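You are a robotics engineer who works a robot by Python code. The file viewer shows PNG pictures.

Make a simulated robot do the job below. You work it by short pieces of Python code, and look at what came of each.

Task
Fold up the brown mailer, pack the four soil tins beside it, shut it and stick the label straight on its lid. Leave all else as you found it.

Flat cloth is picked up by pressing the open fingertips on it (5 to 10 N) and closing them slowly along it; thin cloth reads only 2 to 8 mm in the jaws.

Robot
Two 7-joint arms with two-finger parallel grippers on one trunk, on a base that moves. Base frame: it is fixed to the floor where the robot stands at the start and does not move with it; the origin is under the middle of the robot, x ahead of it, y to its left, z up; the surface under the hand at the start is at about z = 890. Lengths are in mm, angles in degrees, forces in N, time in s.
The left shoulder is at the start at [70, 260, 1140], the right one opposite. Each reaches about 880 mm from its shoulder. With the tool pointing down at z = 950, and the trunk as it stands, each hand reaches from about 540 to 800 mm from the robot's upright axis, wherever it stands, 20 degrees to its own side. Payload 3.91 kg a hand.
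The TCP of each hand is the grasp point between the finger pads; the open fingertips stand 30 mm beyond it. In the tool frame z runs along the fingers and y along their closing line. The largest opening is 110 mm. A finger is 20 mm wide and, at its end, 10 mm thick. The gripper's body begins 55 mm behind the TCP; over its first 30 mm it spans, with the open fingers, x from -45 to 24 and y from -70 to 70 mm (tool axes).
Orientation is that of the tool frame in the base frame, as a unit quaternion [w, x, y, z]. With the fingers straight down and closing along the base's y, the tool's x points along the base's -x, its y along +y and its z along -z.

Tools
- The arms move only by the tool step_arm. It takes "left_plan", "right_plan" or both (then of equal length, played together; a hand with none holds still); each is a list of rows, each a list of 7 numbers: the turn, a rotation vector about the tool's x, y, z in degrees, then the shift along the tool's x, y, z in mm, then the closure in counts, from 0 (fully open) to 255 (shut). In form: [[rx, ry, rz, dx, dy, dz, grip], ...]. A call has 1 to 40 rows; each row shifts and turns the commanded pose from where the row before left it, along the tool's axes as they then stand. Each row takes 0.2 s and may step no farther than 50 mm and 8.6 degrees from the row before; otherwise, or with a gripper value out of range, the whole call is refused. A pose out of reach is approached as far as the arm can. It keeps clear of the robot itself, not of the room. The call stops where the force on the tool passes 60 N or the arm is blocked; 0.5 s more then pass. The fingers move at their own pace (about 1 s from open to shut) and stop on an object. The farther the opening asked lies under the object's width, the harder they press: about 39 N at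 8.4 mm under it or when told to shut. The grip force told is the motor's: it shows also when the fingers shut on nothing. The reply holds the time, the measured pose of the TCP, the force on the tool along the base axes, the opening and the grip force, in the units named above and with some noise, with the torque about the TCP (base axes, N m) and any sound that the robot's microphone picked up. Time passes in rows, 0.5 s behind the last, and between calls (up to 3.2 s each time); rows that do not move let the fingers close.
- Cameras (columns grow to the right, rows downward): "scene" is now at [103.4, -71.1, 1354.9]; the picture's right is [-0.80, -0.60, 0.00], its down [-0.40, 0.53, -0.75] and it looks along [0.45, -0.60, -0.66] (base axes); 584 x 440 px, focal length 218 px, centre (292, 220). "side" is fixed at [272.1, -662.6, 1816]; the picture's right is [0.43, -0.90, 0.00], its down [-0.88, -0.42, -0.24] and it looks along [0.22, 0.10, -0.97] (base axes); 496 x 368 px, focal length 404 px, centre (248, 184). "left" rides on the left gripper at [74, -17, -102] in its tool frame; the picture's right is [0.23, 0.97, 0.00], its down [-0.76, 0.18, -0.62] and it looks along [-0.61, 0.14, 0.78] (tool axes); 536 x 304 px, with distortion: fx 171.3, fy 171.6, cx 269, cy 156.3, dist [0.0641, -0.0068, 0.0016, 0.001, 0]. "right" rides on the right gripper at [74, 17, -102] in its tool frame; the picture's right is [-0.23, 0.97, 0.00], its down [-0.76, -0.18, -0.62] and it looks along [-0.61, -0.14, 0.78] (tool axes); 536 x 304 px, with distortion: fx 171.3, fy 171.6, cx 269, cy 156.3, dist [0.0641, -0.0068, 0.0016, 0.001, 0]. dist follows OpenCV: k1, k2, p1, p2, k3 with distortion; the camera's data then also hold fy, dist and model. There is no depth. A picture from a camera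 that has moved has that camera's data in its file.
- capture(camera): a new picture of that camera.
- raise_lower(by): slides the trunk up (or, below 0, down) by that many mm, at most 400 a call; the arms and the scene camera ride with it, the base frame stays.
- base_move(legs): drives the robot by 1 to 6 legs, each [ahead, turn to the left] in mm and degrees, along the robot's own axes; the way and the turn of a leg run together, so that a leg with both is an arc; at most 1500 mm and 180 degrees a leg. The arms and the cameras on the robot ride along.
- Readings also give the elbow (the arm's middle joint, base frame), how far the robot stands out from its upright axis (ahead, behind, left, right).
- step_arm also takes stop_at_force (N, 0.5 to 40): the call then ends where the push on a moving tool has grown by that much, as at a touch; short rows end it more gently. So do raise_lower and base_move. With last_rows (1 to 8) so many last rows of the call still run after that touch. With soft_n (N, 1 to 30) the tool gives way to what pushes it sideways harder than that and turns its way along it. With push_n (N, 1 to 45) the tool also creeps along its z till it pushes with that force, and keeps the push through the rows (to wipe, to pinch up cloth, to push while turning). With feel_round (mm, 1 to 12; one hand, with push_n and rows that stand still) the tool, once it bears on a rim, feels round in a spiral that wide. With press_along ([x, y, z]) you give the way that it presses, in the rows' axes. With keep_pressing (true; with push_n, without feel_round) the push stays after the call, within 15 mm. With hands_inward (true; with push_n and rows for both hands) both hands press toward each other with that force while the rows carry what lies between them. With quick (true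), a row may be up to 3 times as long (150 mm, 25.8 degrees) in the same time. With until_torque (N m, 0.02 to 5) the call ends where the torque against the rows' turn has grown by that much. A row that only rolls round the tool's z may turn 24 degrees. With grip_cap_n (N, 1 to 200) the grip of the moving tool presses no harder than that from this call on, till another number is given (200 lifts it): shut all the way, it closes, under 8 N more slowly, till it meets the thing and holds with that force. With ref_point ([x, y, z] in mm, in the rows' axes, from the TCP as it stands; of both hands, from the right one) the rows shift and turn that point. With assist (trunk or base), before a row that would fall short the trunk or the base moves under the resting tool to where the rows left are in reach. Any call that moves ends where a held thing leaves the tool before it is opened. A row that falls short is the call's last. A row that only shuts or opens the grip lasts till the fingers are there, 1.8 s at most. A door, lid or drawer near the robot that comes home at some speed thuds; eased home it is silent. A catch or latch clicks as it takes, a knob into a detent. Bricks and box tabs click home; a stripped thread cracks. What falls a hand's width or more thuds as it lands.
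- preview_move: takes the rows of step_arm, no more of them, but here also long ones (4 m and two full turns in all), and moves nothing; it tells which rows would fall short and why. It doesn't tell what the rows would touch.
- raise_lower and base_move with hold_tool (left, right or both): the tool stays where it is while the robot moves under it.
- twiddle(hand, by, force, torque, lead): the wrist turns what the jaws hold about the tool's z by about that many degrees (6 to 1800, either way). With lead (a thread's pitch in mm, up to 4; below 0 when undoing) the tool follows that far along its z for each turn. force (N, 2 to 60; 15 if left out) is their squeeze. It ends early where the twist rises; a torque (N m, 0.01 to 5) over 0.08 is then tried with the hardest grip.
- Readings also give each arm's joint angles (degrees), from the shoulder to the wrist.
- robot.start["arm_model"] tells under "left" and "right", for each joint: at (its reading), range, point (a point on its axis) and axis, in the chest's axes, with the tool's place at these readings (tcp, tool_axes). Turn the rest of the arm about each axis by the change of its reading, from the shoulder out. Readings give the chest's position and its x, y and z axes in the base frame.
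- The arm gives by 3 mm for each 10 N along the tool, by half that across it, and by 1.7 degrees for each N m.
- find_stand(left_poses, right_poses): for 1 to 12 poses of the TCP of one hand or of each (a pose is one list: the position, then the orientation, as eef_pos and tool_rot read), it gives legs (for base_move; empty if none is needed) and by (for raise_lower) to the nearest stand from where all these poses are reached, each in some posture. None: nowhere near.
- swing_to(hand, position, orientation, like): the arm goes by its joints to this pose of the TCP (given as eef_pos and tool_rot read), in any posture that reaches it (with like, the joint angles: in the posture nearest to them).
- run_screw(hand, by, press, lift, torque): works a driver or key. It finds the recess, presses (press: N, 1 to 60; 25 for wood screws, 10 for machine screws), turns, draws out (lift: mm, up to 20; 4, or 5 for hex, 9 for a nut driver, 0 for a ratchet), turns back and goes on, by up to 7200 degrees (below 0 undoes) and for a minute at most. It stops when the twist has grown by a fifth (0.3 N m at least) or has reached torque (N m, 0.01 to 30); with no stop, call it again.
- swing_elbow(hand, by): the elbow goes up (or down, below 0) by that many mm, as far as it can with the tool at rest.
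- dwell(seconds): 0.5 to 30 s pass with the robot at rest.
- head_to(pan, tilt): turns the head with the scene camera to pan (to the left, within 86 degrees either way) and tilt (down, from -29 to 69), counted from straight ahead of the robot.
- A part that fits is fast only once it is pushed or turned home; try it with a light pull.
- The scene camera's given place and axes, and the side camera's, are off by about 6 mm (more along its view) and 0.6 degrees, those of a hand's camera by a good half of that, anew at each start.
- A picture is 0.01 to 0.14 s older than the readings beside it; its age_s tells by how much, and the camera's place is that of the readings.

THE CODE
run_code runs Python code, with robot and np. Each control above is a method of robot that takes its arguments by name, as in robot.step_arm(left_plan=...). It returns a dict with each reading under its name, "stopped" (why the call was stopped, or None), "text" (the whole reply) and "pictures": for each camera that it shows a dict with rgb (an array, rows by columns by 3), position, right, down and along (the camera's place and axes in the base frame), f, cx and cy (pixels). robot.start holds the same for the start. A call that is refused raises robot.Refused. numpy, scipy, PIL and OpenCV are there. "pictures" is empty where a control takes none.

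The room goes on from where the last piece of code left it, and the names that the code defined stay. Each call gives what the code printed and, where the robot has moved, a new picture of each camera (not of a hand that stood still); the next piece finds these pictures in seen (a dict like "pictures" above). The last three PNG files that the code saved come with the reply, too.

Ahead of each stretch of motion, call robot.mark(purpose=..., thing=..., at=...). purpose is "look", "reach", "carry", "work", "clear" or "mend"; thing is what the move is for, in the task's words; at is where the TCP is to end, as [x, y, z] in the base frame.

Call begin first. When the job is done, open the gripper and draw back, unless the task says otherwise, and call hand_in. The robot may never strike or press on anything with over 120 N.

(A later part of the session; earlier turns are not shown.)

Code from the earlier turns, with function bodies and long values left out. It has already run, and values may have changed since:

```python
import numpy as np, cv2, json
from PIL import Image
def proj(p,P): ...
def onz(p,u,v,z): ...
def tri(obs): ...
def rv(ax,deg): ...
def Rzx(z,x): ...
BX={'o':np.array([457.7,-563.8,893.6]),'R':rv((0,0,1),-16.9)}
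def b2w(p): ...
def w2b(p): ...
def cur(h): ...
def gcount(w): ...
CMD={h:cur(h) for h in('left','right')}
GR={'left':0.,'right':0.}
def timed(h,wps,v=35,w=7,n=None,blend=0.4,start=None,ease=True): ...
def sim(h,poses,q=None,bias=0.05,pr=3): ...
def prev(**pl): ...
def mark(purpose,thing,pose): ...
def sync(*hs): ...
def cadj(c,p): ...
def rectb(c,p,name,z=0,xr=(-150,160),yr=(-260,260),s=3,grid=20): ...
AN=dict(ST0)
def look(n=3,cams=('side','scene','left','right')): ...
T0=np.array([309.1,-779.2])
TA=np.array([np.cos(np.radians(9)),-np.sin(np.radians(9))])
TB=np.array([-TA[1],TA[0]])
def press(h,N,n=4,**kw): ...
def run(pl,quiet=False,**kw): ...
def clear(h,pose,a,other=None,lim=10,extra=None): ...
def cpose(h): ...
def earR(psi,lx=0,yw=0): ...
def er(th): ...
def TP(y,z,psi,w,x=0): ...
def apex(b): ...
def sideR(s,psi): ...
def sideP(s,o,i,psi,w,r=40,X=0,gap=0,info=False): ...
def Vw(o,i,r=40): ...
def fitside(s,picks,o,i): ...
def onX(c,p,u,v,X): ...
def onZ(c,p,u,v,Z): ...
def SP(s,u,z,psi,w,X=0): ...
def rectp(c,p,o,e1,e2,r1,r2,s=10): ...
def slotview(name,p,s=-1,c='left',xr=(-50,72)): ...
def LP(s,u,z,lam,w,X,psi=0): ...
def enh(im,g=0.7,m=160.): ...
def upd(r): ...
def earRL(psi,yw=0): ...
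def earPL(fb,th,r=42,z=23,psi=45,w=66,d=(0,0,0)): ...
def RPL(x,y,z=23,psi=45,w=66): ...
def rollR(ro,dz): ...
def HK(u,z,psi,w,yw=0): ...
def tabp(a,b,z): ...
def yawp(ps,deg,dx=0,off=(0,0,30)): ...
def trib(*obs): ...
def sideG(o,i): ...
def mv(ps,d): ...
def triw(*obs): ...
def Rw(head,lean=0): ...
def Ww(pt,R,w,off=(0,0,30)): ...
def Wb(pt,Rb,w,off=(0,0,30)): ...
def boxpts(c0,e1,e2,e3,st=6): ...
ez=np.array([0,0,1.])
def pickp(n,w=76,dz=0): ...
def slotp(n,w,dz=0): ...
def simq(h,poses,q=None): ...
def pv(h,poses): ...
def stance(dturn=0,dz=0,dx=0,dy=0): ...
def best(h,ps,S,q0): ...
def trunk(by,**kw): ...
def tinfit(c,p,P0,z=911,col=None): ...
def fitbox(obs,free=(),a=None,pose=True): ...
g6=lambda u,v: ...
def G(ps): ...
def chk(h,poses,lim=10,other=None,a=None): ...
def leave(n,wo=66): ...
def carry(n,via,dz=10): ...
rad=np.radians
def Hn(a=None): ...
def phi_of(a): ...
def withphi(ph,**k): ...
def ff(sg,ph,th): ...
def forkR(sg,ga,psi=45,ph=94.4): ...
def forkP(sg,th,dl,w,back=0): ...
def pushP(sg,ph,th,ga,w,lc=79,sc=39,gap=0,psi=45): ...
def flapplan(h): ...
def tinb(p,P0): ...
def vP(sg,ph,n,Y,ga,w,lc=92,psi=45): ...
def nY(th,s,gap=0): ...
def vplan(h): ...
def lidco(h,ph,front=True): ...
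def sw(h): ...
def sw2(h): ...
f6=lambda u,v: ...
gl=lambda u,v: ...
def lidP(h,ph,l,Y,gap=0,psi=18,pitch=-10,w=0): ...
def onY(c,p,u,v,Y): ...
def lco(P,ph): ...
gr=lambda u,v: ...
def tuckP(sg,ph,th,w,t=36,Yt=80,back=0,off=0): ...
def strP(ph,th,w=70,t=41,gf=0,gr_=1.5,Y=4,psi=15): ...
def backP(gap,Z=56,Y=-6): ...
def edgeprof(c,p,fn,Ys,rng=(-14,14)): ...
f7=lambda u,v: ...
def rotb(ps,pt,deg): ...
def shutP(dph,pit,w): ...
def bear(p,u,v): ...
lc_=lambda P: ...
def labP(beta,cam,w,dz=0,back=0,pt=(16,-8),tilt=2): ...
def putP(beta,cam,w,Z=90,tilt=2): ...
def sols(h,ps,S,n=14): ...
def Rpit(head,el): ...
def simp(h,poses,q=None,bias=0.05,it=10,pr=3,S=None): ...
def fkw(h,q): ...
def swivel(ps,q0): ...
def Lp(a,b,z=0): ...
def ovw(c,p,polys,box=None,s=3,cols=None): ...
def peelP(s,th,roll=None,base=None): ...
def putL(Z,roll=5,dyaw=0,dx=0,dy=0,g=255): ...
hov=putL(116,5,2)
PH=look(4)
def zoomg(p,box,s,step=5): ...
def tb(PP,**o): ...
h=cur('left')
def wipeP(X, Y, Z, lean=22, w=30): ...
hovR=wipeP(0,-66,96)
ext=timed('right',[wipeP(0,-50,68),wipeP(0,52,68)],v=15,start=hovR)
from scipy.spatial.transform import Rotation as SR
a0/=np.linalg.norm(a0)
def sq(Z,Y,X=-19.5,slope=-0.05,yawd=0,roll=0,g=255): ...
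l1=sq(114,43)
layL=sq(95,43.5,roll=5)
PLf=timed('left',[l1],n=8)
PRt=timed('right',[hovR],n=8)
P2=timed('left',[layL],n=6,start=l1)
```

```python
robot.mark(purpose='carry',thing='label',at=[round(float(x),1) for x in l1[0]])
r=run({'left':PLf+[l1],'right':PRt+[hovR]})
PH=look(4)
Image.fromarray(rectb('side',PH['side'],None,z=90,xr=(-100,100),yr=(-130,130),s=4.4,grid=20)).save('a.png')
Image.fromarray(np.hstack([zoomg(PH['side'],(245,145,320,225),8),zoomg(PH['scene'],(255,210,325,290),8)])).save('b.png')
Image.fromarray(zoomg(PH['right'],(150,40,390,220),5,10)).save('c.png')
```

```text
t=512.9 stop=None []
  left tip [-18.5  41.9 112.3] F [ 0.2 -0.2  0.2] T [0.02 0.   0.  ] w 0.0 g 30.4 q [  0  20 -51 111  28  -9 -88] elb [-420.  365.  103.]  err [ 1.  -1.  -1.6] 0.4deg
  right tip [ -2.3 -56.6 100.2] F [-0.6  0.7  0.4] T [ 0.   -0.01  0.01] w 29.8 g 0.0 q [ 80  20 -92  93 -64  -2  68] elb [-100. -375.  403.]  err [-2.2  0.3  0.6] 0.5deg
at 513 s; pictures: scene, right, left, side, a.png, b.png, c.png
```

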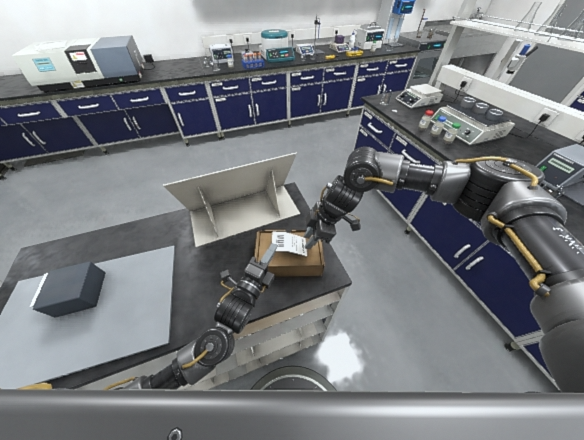

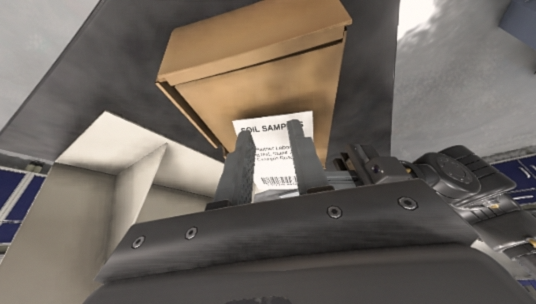

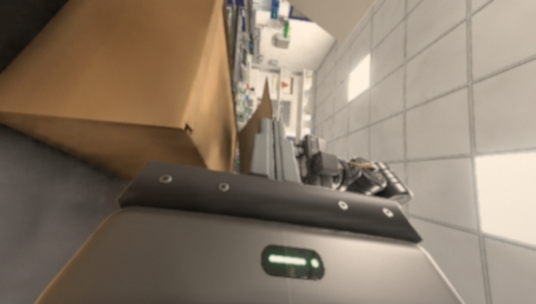

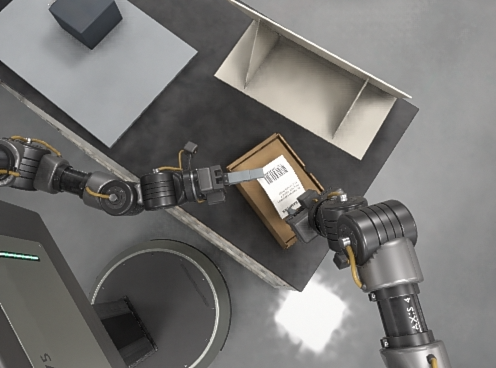

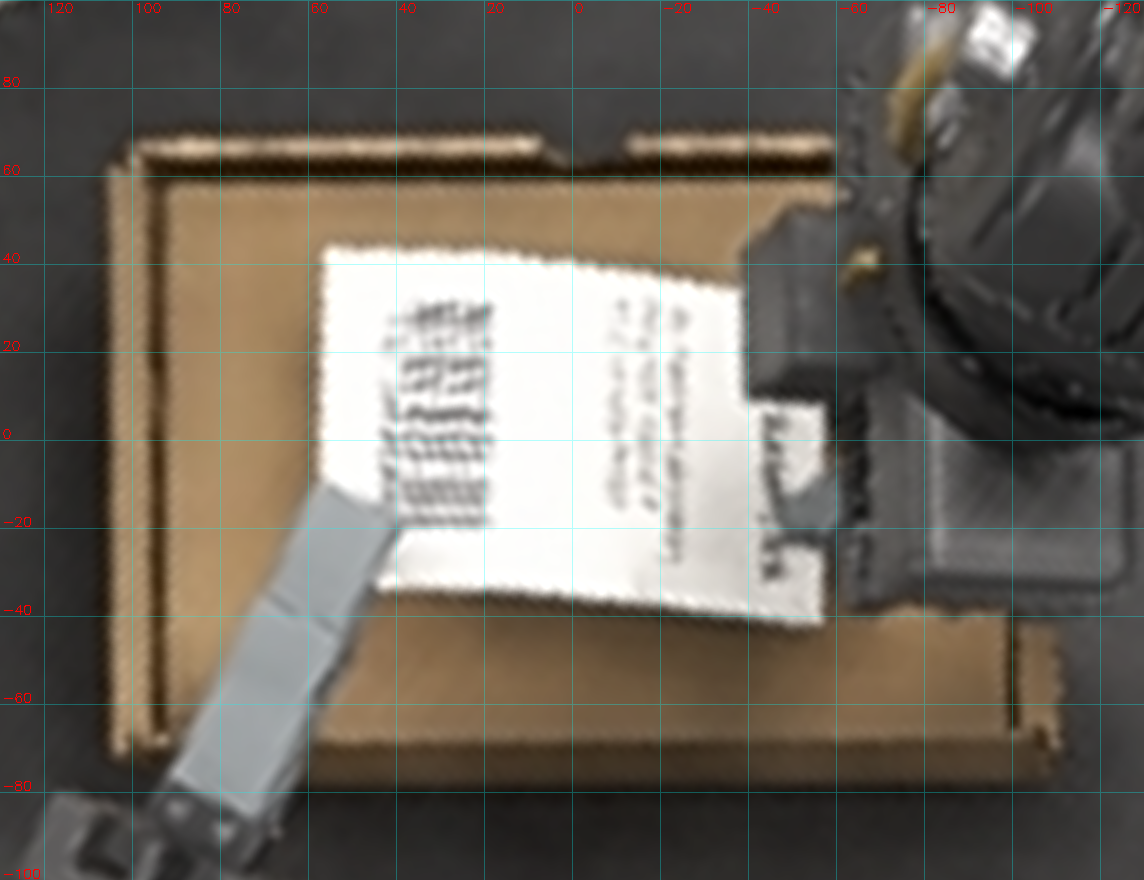

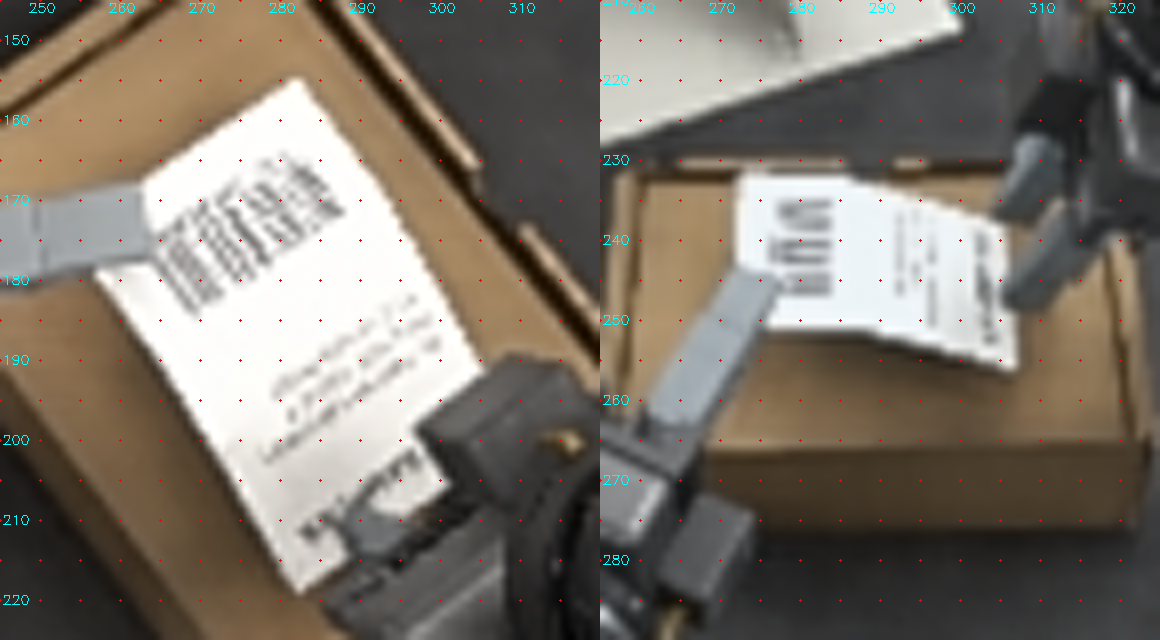

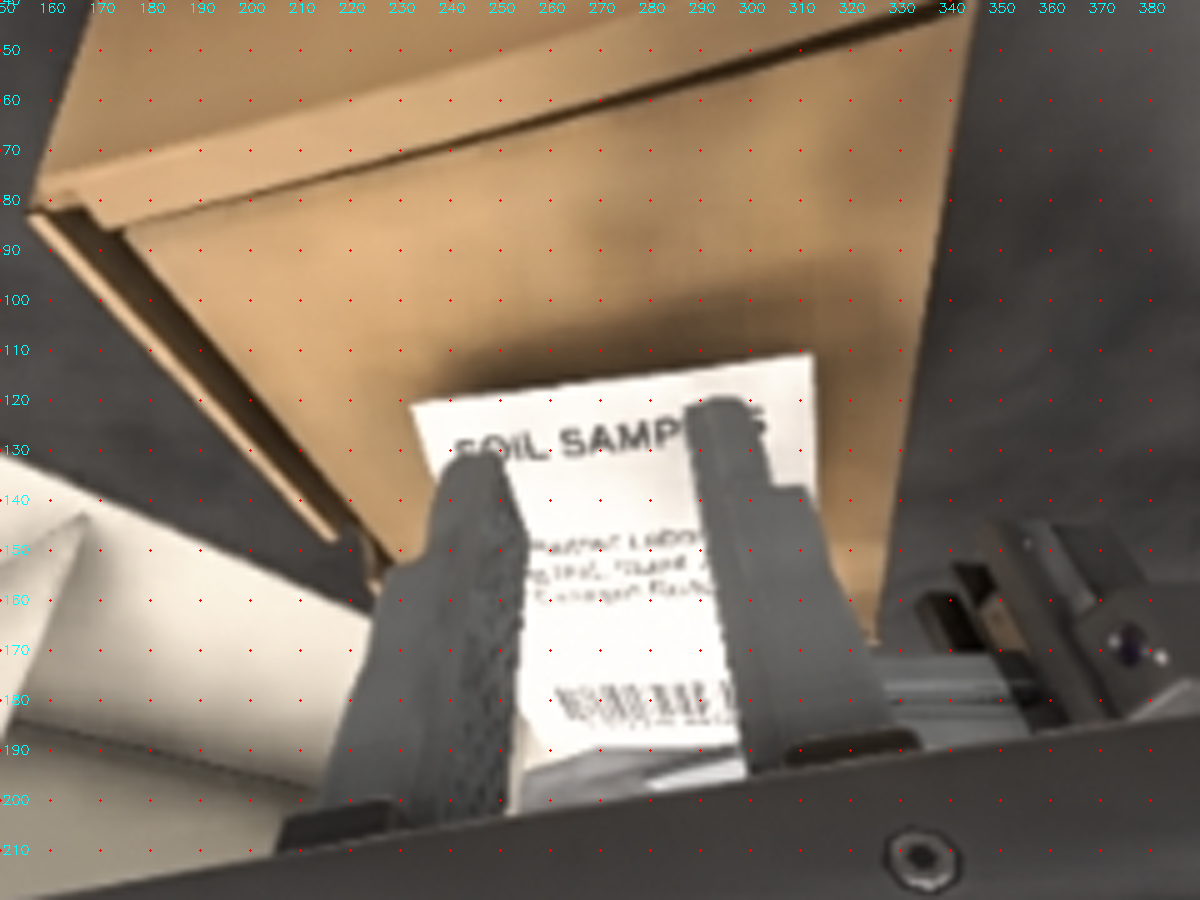

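```python
print('FB',tb(PH,side=(282.5,219.5),right=(312.3,110.5)),tb(PH,scene=(307.3,256.5),right=(312.3,110.5)))
print('FF',tb(PH,scene=(305.5,238.3),right=(232.2,121)))
print('NF',tb(PH,side=(282.2,154.3),left=(267.5,78)),tb(PH,side=(282.2,154.3),scene=(272.2,231.3)))
q=cadj('right',PH['right'])
for Z in (66,69,72,75,78):
    print(Z,w2b(onz(q,232.2,121,892.08+Z)).round(1),w2b(onz(q,312.3,110.5,892.08+Z)).round(1))
print('lid corners',w2b(onz(q,175,85.5,892.08+65)).round(1),w2b(onz(q,344,43,892.08+69.5)).round(1),w2b(onz(q,325.5,169,892.08+69.5)).round(1))
print(w2b(q['position']))
```

```text
FB (array([-41.2, -57. ,  85. ]), [0.2, 0.2]) (array([-42.4, -56.3,  83.4]), [1.0, 1.0])
FF (array([ 31.8, -56.1,  75. ]), [0.2, 0.2])
NF (array([ 38.2,  51.7, 106.7]), [2.2, 2.2]) (array([ 40. ,  53.7, 105.5]), [0.0, 0.0])
66 [ 35.9 -47.   66. ] [-45.6 -36.5  66. ]
69 [ 34.6 -50.   69. ] [-44.9 -39.7  69. ]
72 [ 33.3 -53.   72. ] [-44.2 -43.   72. ]
75 [ 32. -56.  75.] [-43.6 -46.2  75. ]
78 [ 30.7 -59.   78. ] [-42.9 -49.5  78. ]
lid corners [ 62.7 -96.3  65. ] [-64.9 -96.8  69.5] [-67.3 105.4  69.5]
[ -17.96777617 -171.60505577  190.33487333]
at 513 s; pictures: none, as the robot has not moved
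```

```python
layL=sq(97,42.5,X=-19,roll=4,yawd=0.7)
hov2=wipeP(-2,-50,82)
PLf=timed('left',[layL],n=6);PRt=timed('right',[hov2],n=6)
chk('left',PLf,lim=8,other=hov2)
mark('carry','label',layL)
r=run({'left':PLf,'right':PRt},stop_at_force=5)
PH=look(4)
Image.fromarray(rectb('side',PH['side'],None,z=72,xr=(-100,100),yr=(-130,130),s=4.4,grid=20)).save('a.png')
Image.fromarray(rectb('right',PH['right'],None,z=67.5,xr=(-100,100),yr=(-130,130),s=4.4,grid=20)).save('b.png')
Image.fromarray(zoomg(PH['right'],(150,40,390,220),5,10)).save('c.png')
```

```text
t=515.0 stop=None []
  left tip [-17.5  42.9  96.7] F [0.4 0.9 0.1] T [0.01 0.03 0.02] w 0.0 g 30.5 q [  0  20 -52 109  29  -9 -91] elb [-420.  363.  103.]  err [ 1.5  0.4 -0.4] 0.5deg
  right tip [ -4.3 -42.2  87.4] F [0.2 0.7 0.3] T [0.   0.01 0.  ] w 29.8 g 0.2 q [ 79  18 -93  91 -64  -3  68] elb [ -98. -363.  394.]  err [-2.2 -1.3  1.8] 0.4deg
at 515 s; pictures: scene, right, left, side, a.png, b.png, c.png
```

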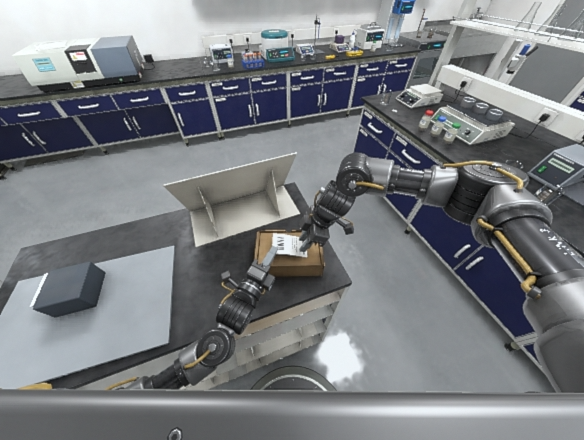

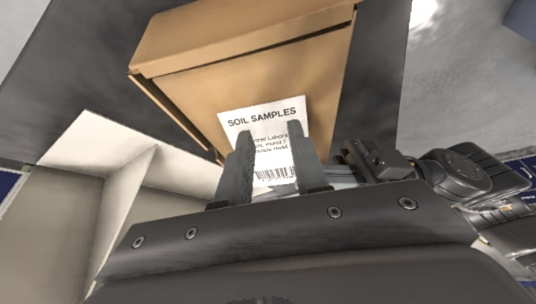

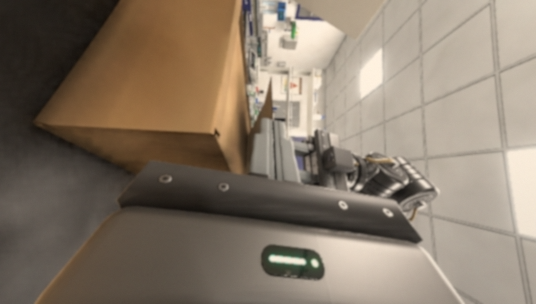

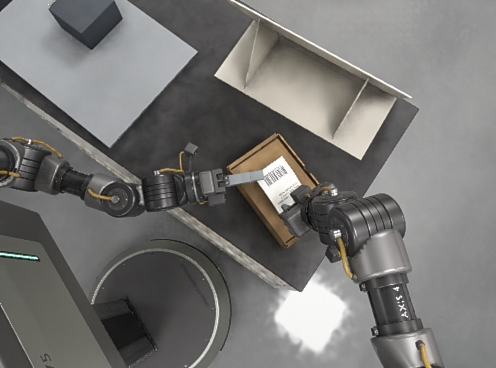

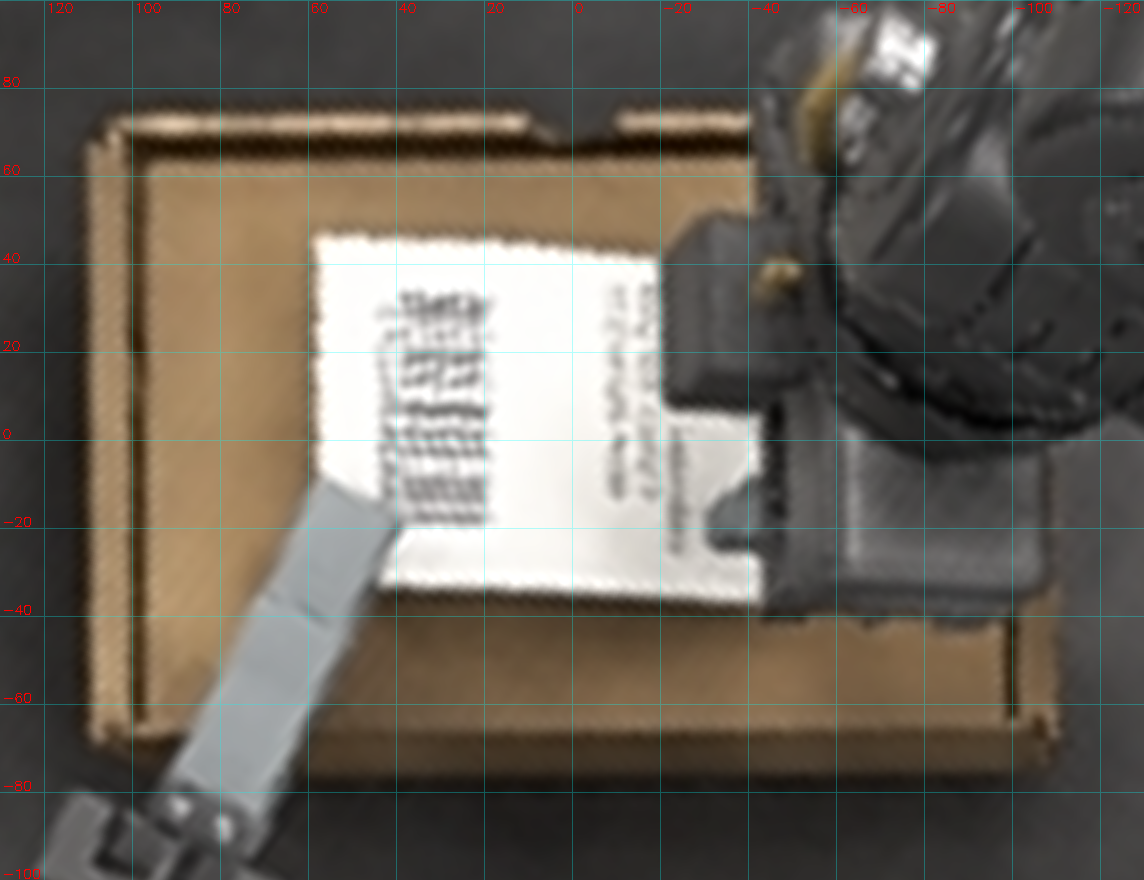

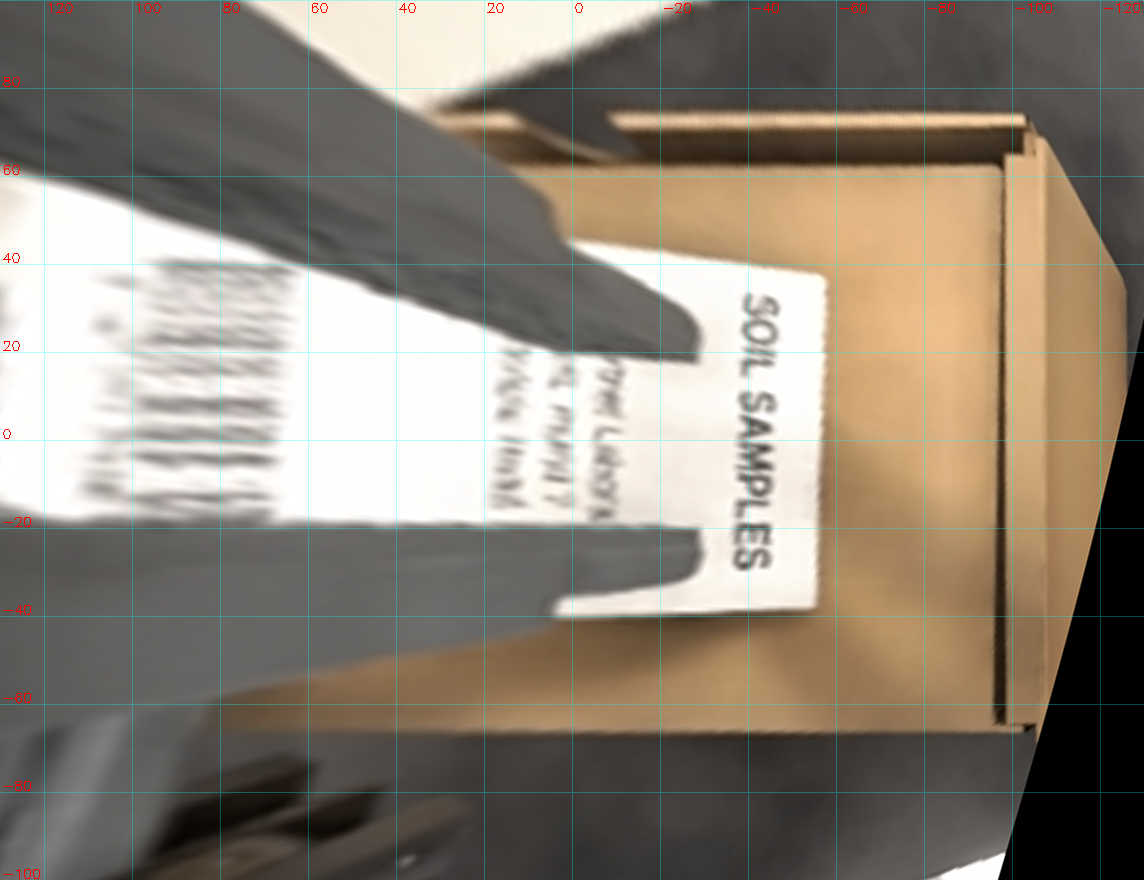

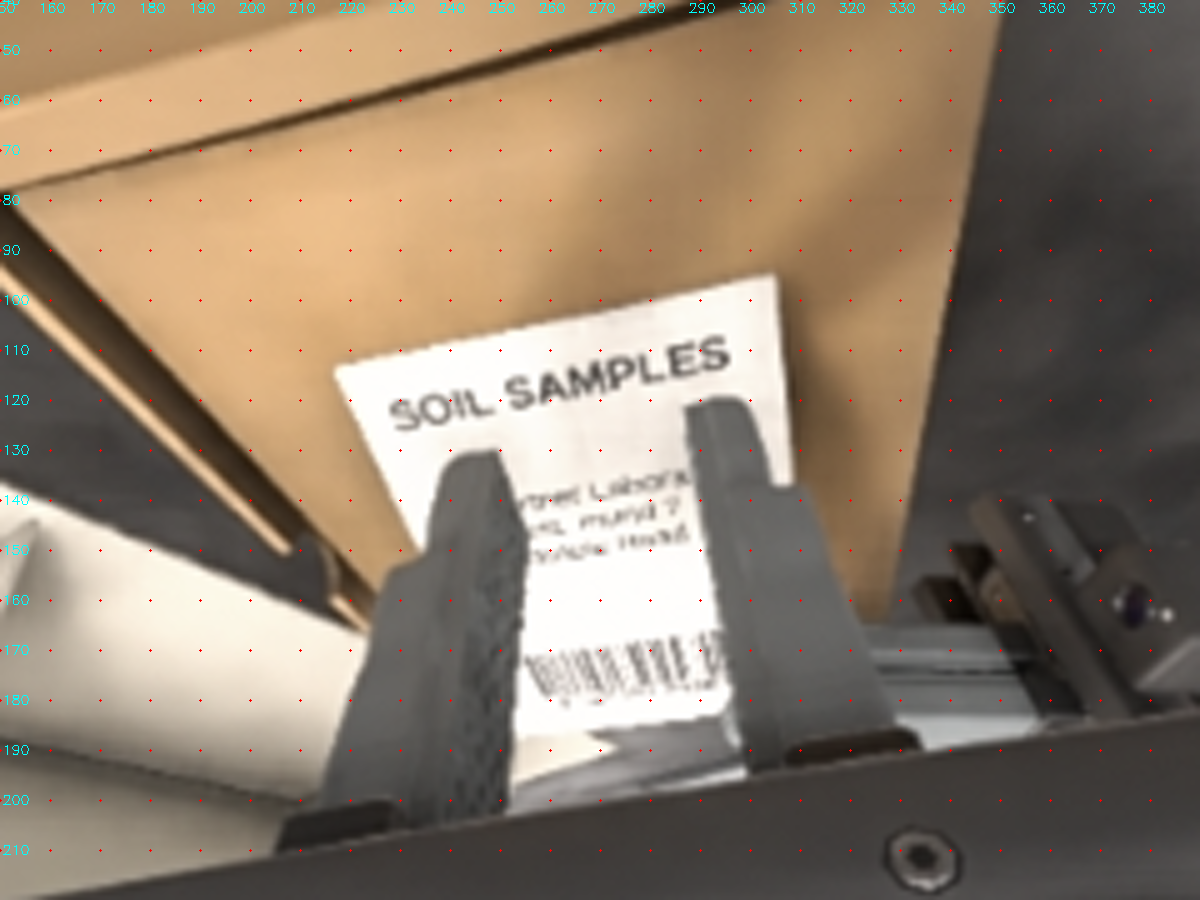

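```python
def wipeP(X,Y,Z,lean=22,w=30,sl=2.0):
    z=np.array([0,np.sin(rad(lean)),-np.cos(rad(lean))]);x=np.array([0,-np.cos(rad(lean)),-np.sin(rad(lean))])
    Rb=rv((0,1,0),sl)@Rzx(z,x);tip=np.array([X,Y,Z])-10*Rb[:,0]
    R=BX['R']@Rb
    return (b2w(tip)-30*R[:,2],R,gcount(w))
dn=wipeP(2,-48,60)
P=timed('right',[wipeP(2,-48,73),dn],v=3,ease=False)
mark('work','label',wipeP(2,-48,68))
r=run({'right':P},stop_at_force=3)
r=press('right',6,n=3)
print(r.get('right_mean force'),r.get('left_mean force'))
PH=look(3)
Image.fromarray(rectb('right',PH['right'],None,z=67.5,xr=(-100,100),yr=(-130,130),s=4.4,grid=20)).save('b.png')
Image.fromarray(np.hstack([zoomg(PH['left'],(200,60,320,180),5,10),zoomg(PH['scene'],(255,210,330,285),8,10)])).save('c.png')
```

```text
t=517.2 stop=stopped in row 8 (right hand): the force on the tool changed by as much as was asked; the commanded pose now lies on the row's line, as far along as the tool got []
  left tip [-17.4  42.6  96.3] F [-0.7 -0.7  0.3] T [ 0.01  0.   -0.01] w 0.0 g 29.9 q [  0  20 -52 109  29  -9 -91] elb [-420.  363.  103.] 
  right tip [ -0.2 -38.5  73.2] F [-0.7  1.1  0.1] T [0.03 0.04 0.03] w 29.8 g 0.0 q [ 78  17 -93  87 -63  -1  66] elb [ -99. -349.  380.]  err [-2.4  0.3  9.5] 0.3deg
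t=518.0 stop=None []
  left tip [-17.6  41.2  95.9] F [ 1.1 -1.7 -1.1] T [ 0.06  0.09 -0.01] w 0.0 g 30.2 q [  0  20 -52 109  29  -9 -91] elb [-422.  363.  101.] 
  right tip [ -0.3 -38.5  72.7] F [-1.4  0.9  6.3] T [-0.01  0.05  0.06] w 30.3 g 0.1 q [ 77  17 -93  87 -63  -1  66] elb [ -99. -349.  380.]  err [ 0.   0.  -0.5] 0.2deg
[0.03, 0.69, 3.7] [-0.03, -1.73, -1.01]
at 518 s; pictures: scene, right, side, b.png, c.png
```

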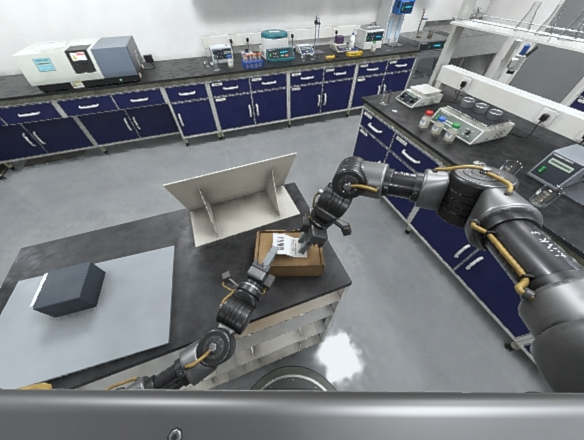

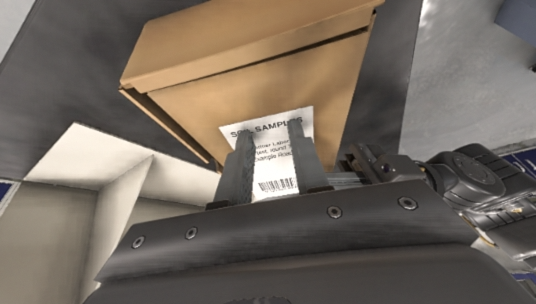

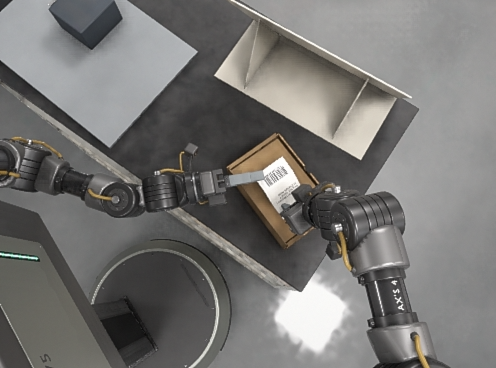

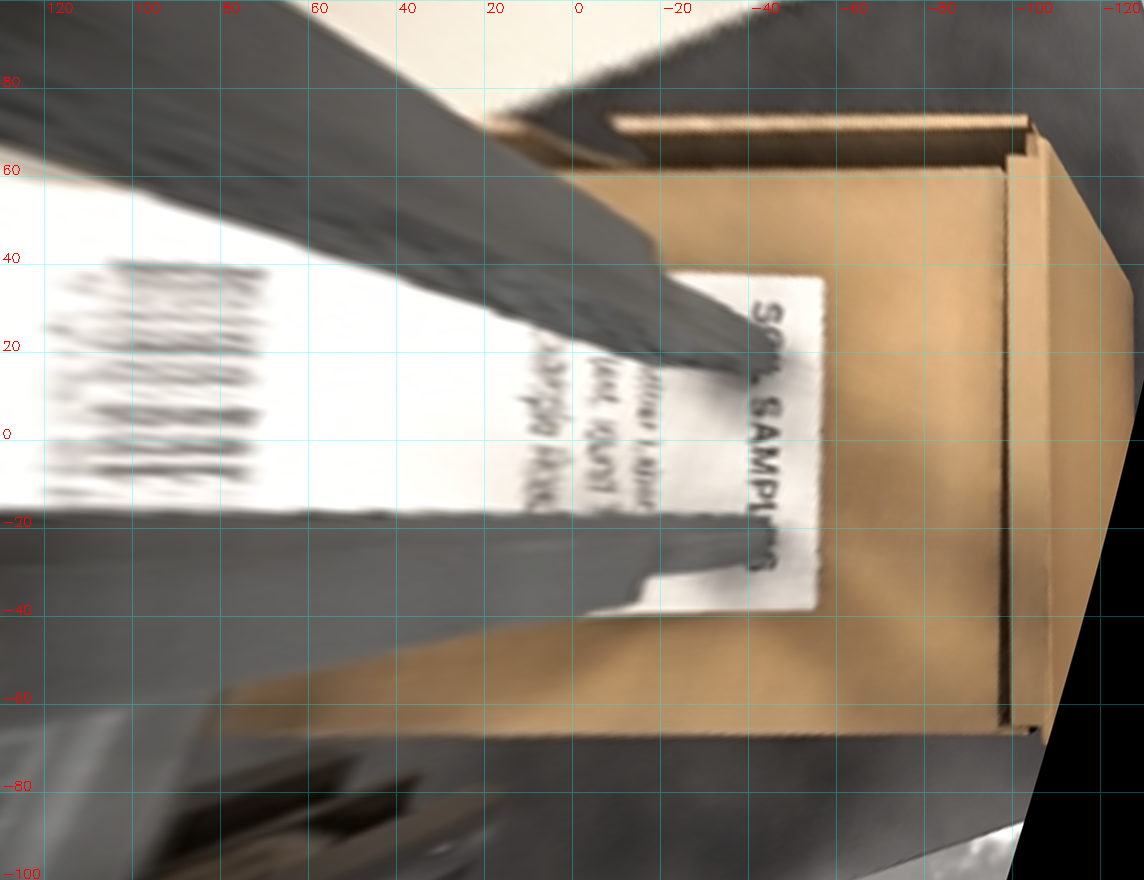

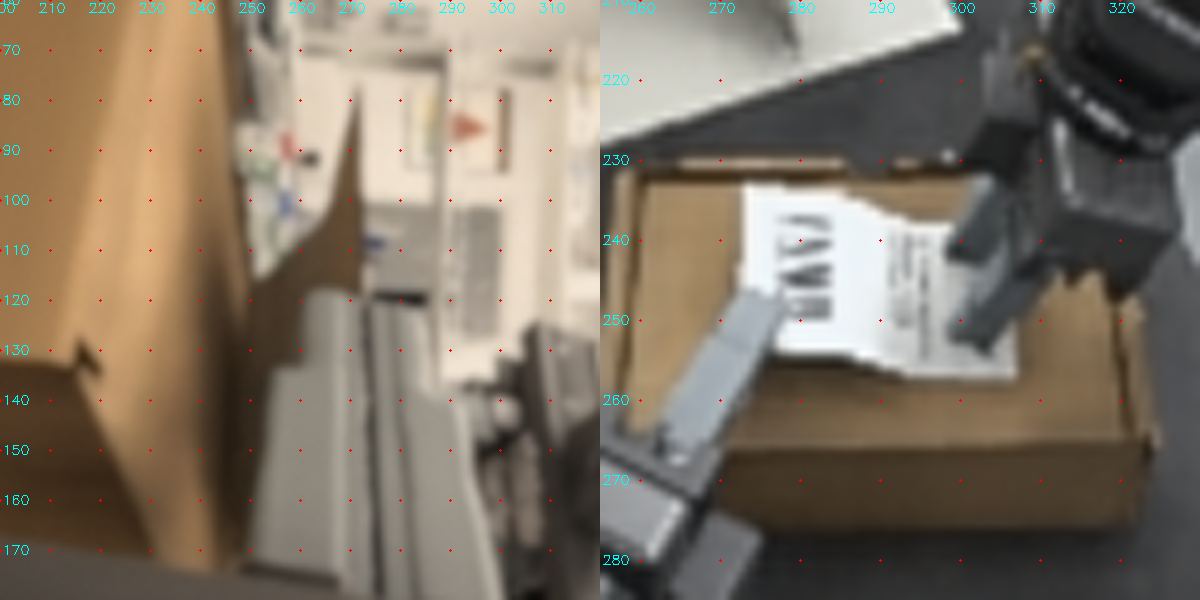

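```python
c=CMD['left'];g9=gcount(9)
zt=c[1][:,2]
w0=(c[0],c[1],g9)
w1=(c[0]-34*zt+np.array([0,0,4]),c[1],g9)
def holdP(Z,X=-47,Y=84,pitch=14,head=-25,w=9):
    z=np.array([np.cos(rad(head))*np.cos(rad(pitch)),np.sin(rad(head))*np.cos(rad(pitch)),-np.sin(rad(pitch))]);x=np.cross(ez,z)
    Rb=Rzx(z,x);tip=np.array([X,Y,Z])+(w/2+10)*Rb[:,1]
    R=BX['R']@Rb
    return (b2w(tip)-30*R[:,2],R,gcount(w))
print((BX['R'].T@holdP(70)[1]).round(2))
P=[w0,w0]+timed('left',[w1,holdP(78)],v=9,w=4,start=w0,blend=0.25)
R_=(*cur('right'),GR['right'])
print(len(P));chk('left',P,lim=8,other=R_)
print(clear('left',holdP(69),AN,wipeP(2,55,68),25))
q=sim('left',P+[holdP(69)],pr=4)
prev(left=P+[holdP(69)])
```

```text
[[ 0.42  0.22  0.88]
 [ 0.91 -0.1  -0.41]
 [-0.    0.97 -0.24]]
12
0 [-19.  43.  97.] ['b/k- 6', 'lid/k- 6']
1 [-19.  43.  97.] ['b/k- 6', 'lid/k- 6']
2 [-21.  44.  97.] ['b/k- 6', 'lid/k- 6']
3 [-27.  46.  98.] ['b/k- 7', 'lid/k- 7']
['b/f- 4', 'lid/f- 1', 'eBL/f- 9', 'oL/f- 6', 'iL/f- 3', 'dL/f- 3', 'hand/f+ 23']
0 [  0  20 -52 109  29  -9 -92] err 0.0 marg 35 elbow [-421.  363.  103.] wr [-285.  173.   86.]
4 [ -2  22 -53 112  31  -9 -92] err 0.0 marg 32 elbow [-432.  374.  106.] wr [-301.  180.   89.]
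8 [ -3  25 -52 119  31 -20 -87] err 0.0 marg 25 elbow [-440.  394.  113.] wr [-311.  199.  110.]
12 [ -2  27 -51 120  29 -28 -81] err 0.0 marg 24 elbow [-432.  405.  117.] wr [-303.  210.  118.]
every row is in reach
at 518 s; pictures: scene, side
```

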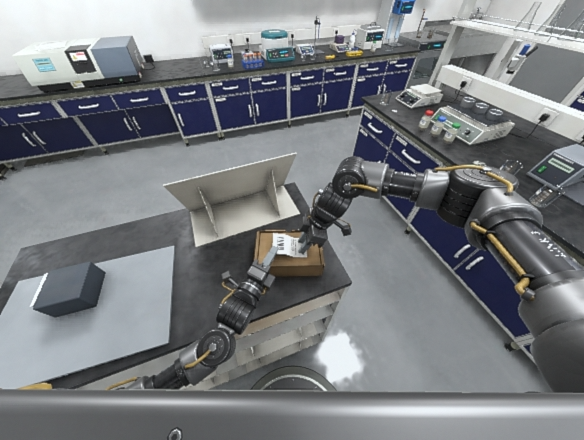

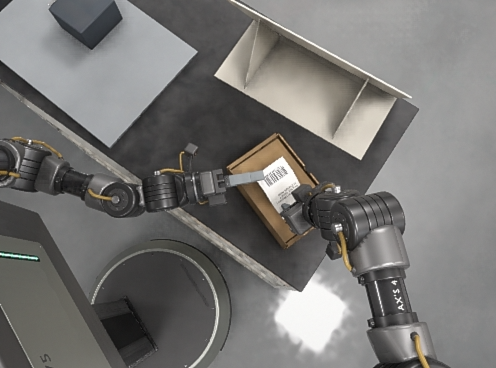

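```python
mark('clear','label',P[-1])
r=run({'left':P},stop_at_force=7)
PH=look(3)
Image.fromarray(rectb('side',PH['side'],None,z=68,xr=(-100,100),yr=(-130,130),s=4.4,grid=20)).save('a.png')
Image.fromarray(np.hstack([zoomg(PH['left'],(200,60,320,180),5,10),zoomg(PH['scene'],(255,210,330,285),8,10)])).save('c.png')
```

```text
t=521.7 stop=None []
  left tip [-41.9  81.9  92.4] F [ 0.5 -0.7  0.1] T [ 0.01 -0.   -0.01] w 10.2 g 0.1 q [ -3  26 -49 122  26 -29 -81] elb [-435.  402.  118.]  err [ 2.1 -0.4  0.4] 0.6deg
  right tip [ -0.4 -38.7  70.4] F [-0.1 -0.2  7. ] T [-0.01  0.05  0.01] w 30.1 g 0.0 q [ 77  17 -93  86 -63  -1  66] elb [ -95. -352.  385.]
at 522 s; pictures: scene, left, side, a.png, c.png
```

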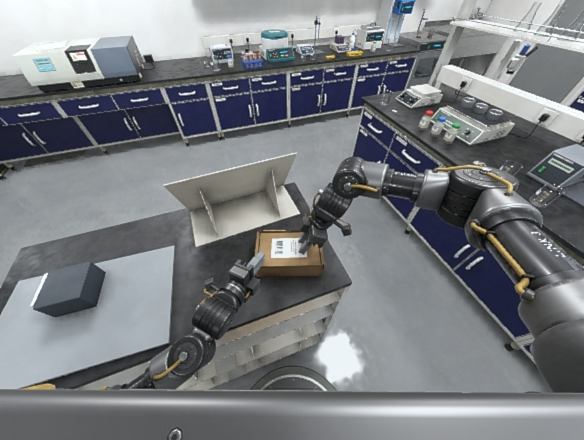

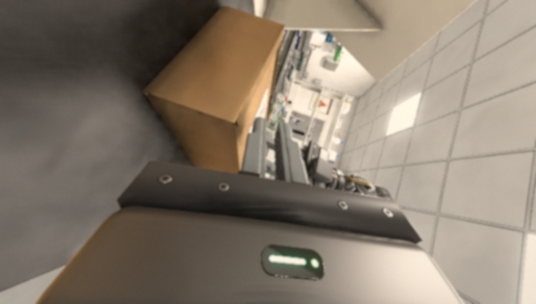

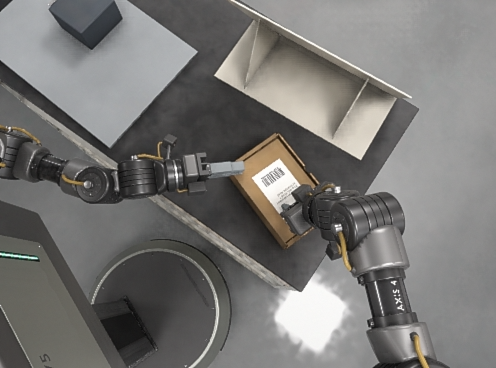

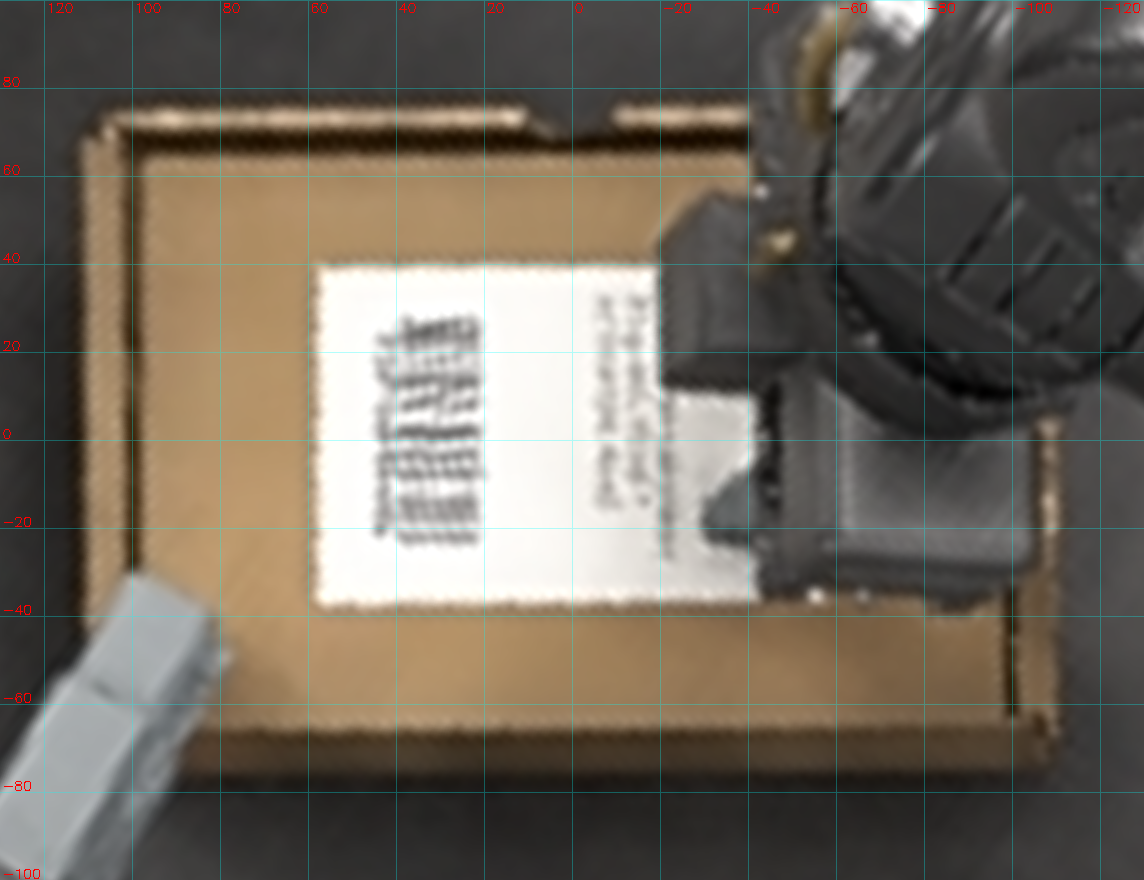

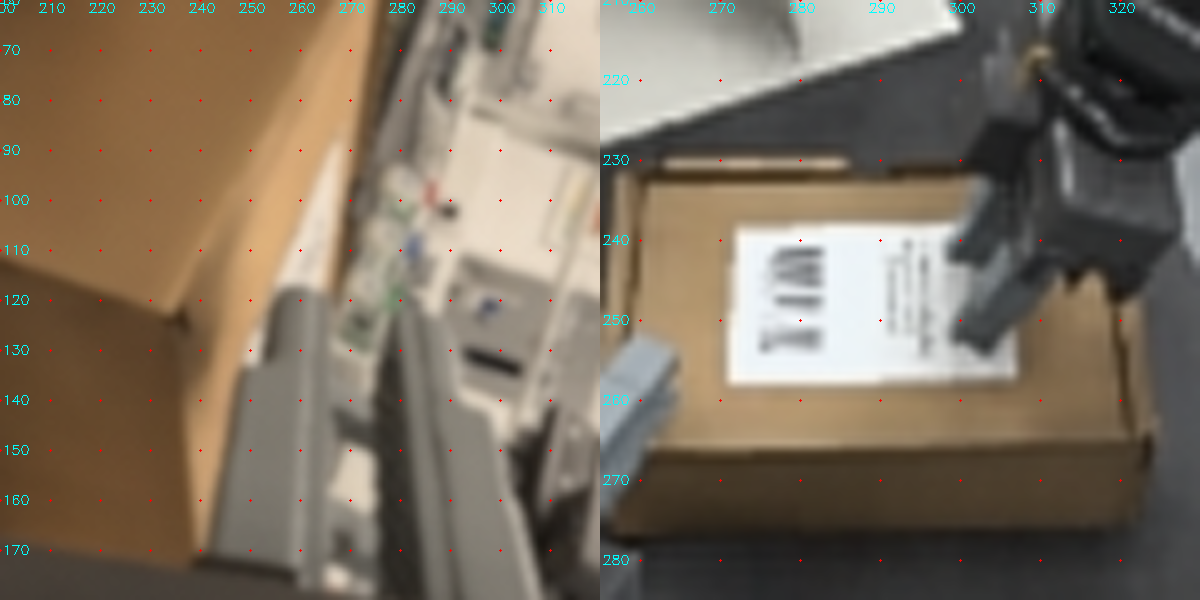

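```python
P=timed('left',[holdP(62)],v=3,ease=False)
mark('reach','brown mailer',holdP(69))
r=run({'left':P},stop_at_force=3)
r=press('left',10,n=3)
print(r.get('left_mean force'))
sync('right') if False else None
CMD['right']=cur('right')
c=CMD['right'];d=[float(x) for x in c[1].T@np.array([0,0,-1.])]
e1=(c[0]+BX['R']@np.array([0,45,0.]),c[1],GR['right'])
P=timed('right',[e1],v=7)
mark('work','label',e1)
r=run({'right':P},push_n=6,press_along=d,keep_pressing=True)
print(r['text'][:300])
PH=look(3)
Image.fromarray(rectb('side',PH['side'],None,z=68,xr=(-100,100),yr=(-130,130),s=4.4,grid=20)).save('a.png')
Image.fromarray(rectb('right',PH['right'],None,z=67.5,xr=(-100,100),yr=(-130,130),s=4.4,grid=20)).save('b.png')
```

```text
t=523.3 stop=stopped in row 6 (left hand): the force on the tool changed by as much as was asked; the commanded pose now lies on the row's line, as far along as the tool got []
  left tip [-43.4  81.9  83.8] F [ 1.9 -0.3  1.2] T [-0.03 -0.07 -0.01] w 9.7 g 0.0 q [ -3  26 -49 120  26 -28 -80] elb [-441.  402.  117.]  err [ 0.6 -0.3  7.6] 0.8deg
  right tip [ -0.5 -38.6  70.3] F [-1.  -0.2  7.1] T [-0.02  0.09 -0.01] w 30.0 g 0.0 q [ 77  17 -93  86 -63  -1  66] elb [ -95. -352.  385.] 
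t=524.3 stop=None []
  left tip [-43.5  81.7  81.6] F [-1.7  0.9  9.1] T [-0.11 -0.21  0.03] w 9.1 g 0.0 q [ -3  26 -49 120  26 -26 -80] elb [-438.  404.  117.]  err [-0.1 -0.2 -2.4] 0.4deg
  right tip [ -0.4 -38.6  70.4] F [0.9 0.5 6.5] T [-0.02  0.06  0.02] w 30.0 g 0.1 q [ 77  17 -93  86 -63  -1  65] elb [ -95. -352.  385.] 
[-0.04, -0.06, 6.05]
t=526.5 stop=None []
  left tip [-43.4  82.   81.3] F [-2.   1.6 10.5] T [-0.09 -0.19  0.09] w 8.5 g 0.1 q [ -3  26 -49 120  26 -26 -80] elb [-438.  404.  117.] 
  right tip [-1.1  6.3 70.7] F [ 0.3 -4.   6.9] T [-0.11  0.11  0.06] w 30.1 g 0.1 q [ 77  10 -93  82 -64  -2  67] elb [ -91. -313.  381.]  err [-0.4  0.   0.4] 0.6deg
t: 526.5
left_eef_pos: [469.2, -526.3, 980.2]
left_tool_rot: [0.591, 0.744, 0.246, 0.193]
left_ft_force: [-1.0, 2.4, 10.5]
left_still pressing with: 10
left_wrist_torque: [-0.17, -0.13, 0.09]
left_gripper_width: 8.5
left_gripper_force: 0.1
left_joint angles: [-3.4, 26.1, -48.9, 119.6, 26.3, -26.2, -
at 527 s; pictures: scene, right, left, side, a.png, b.png
```

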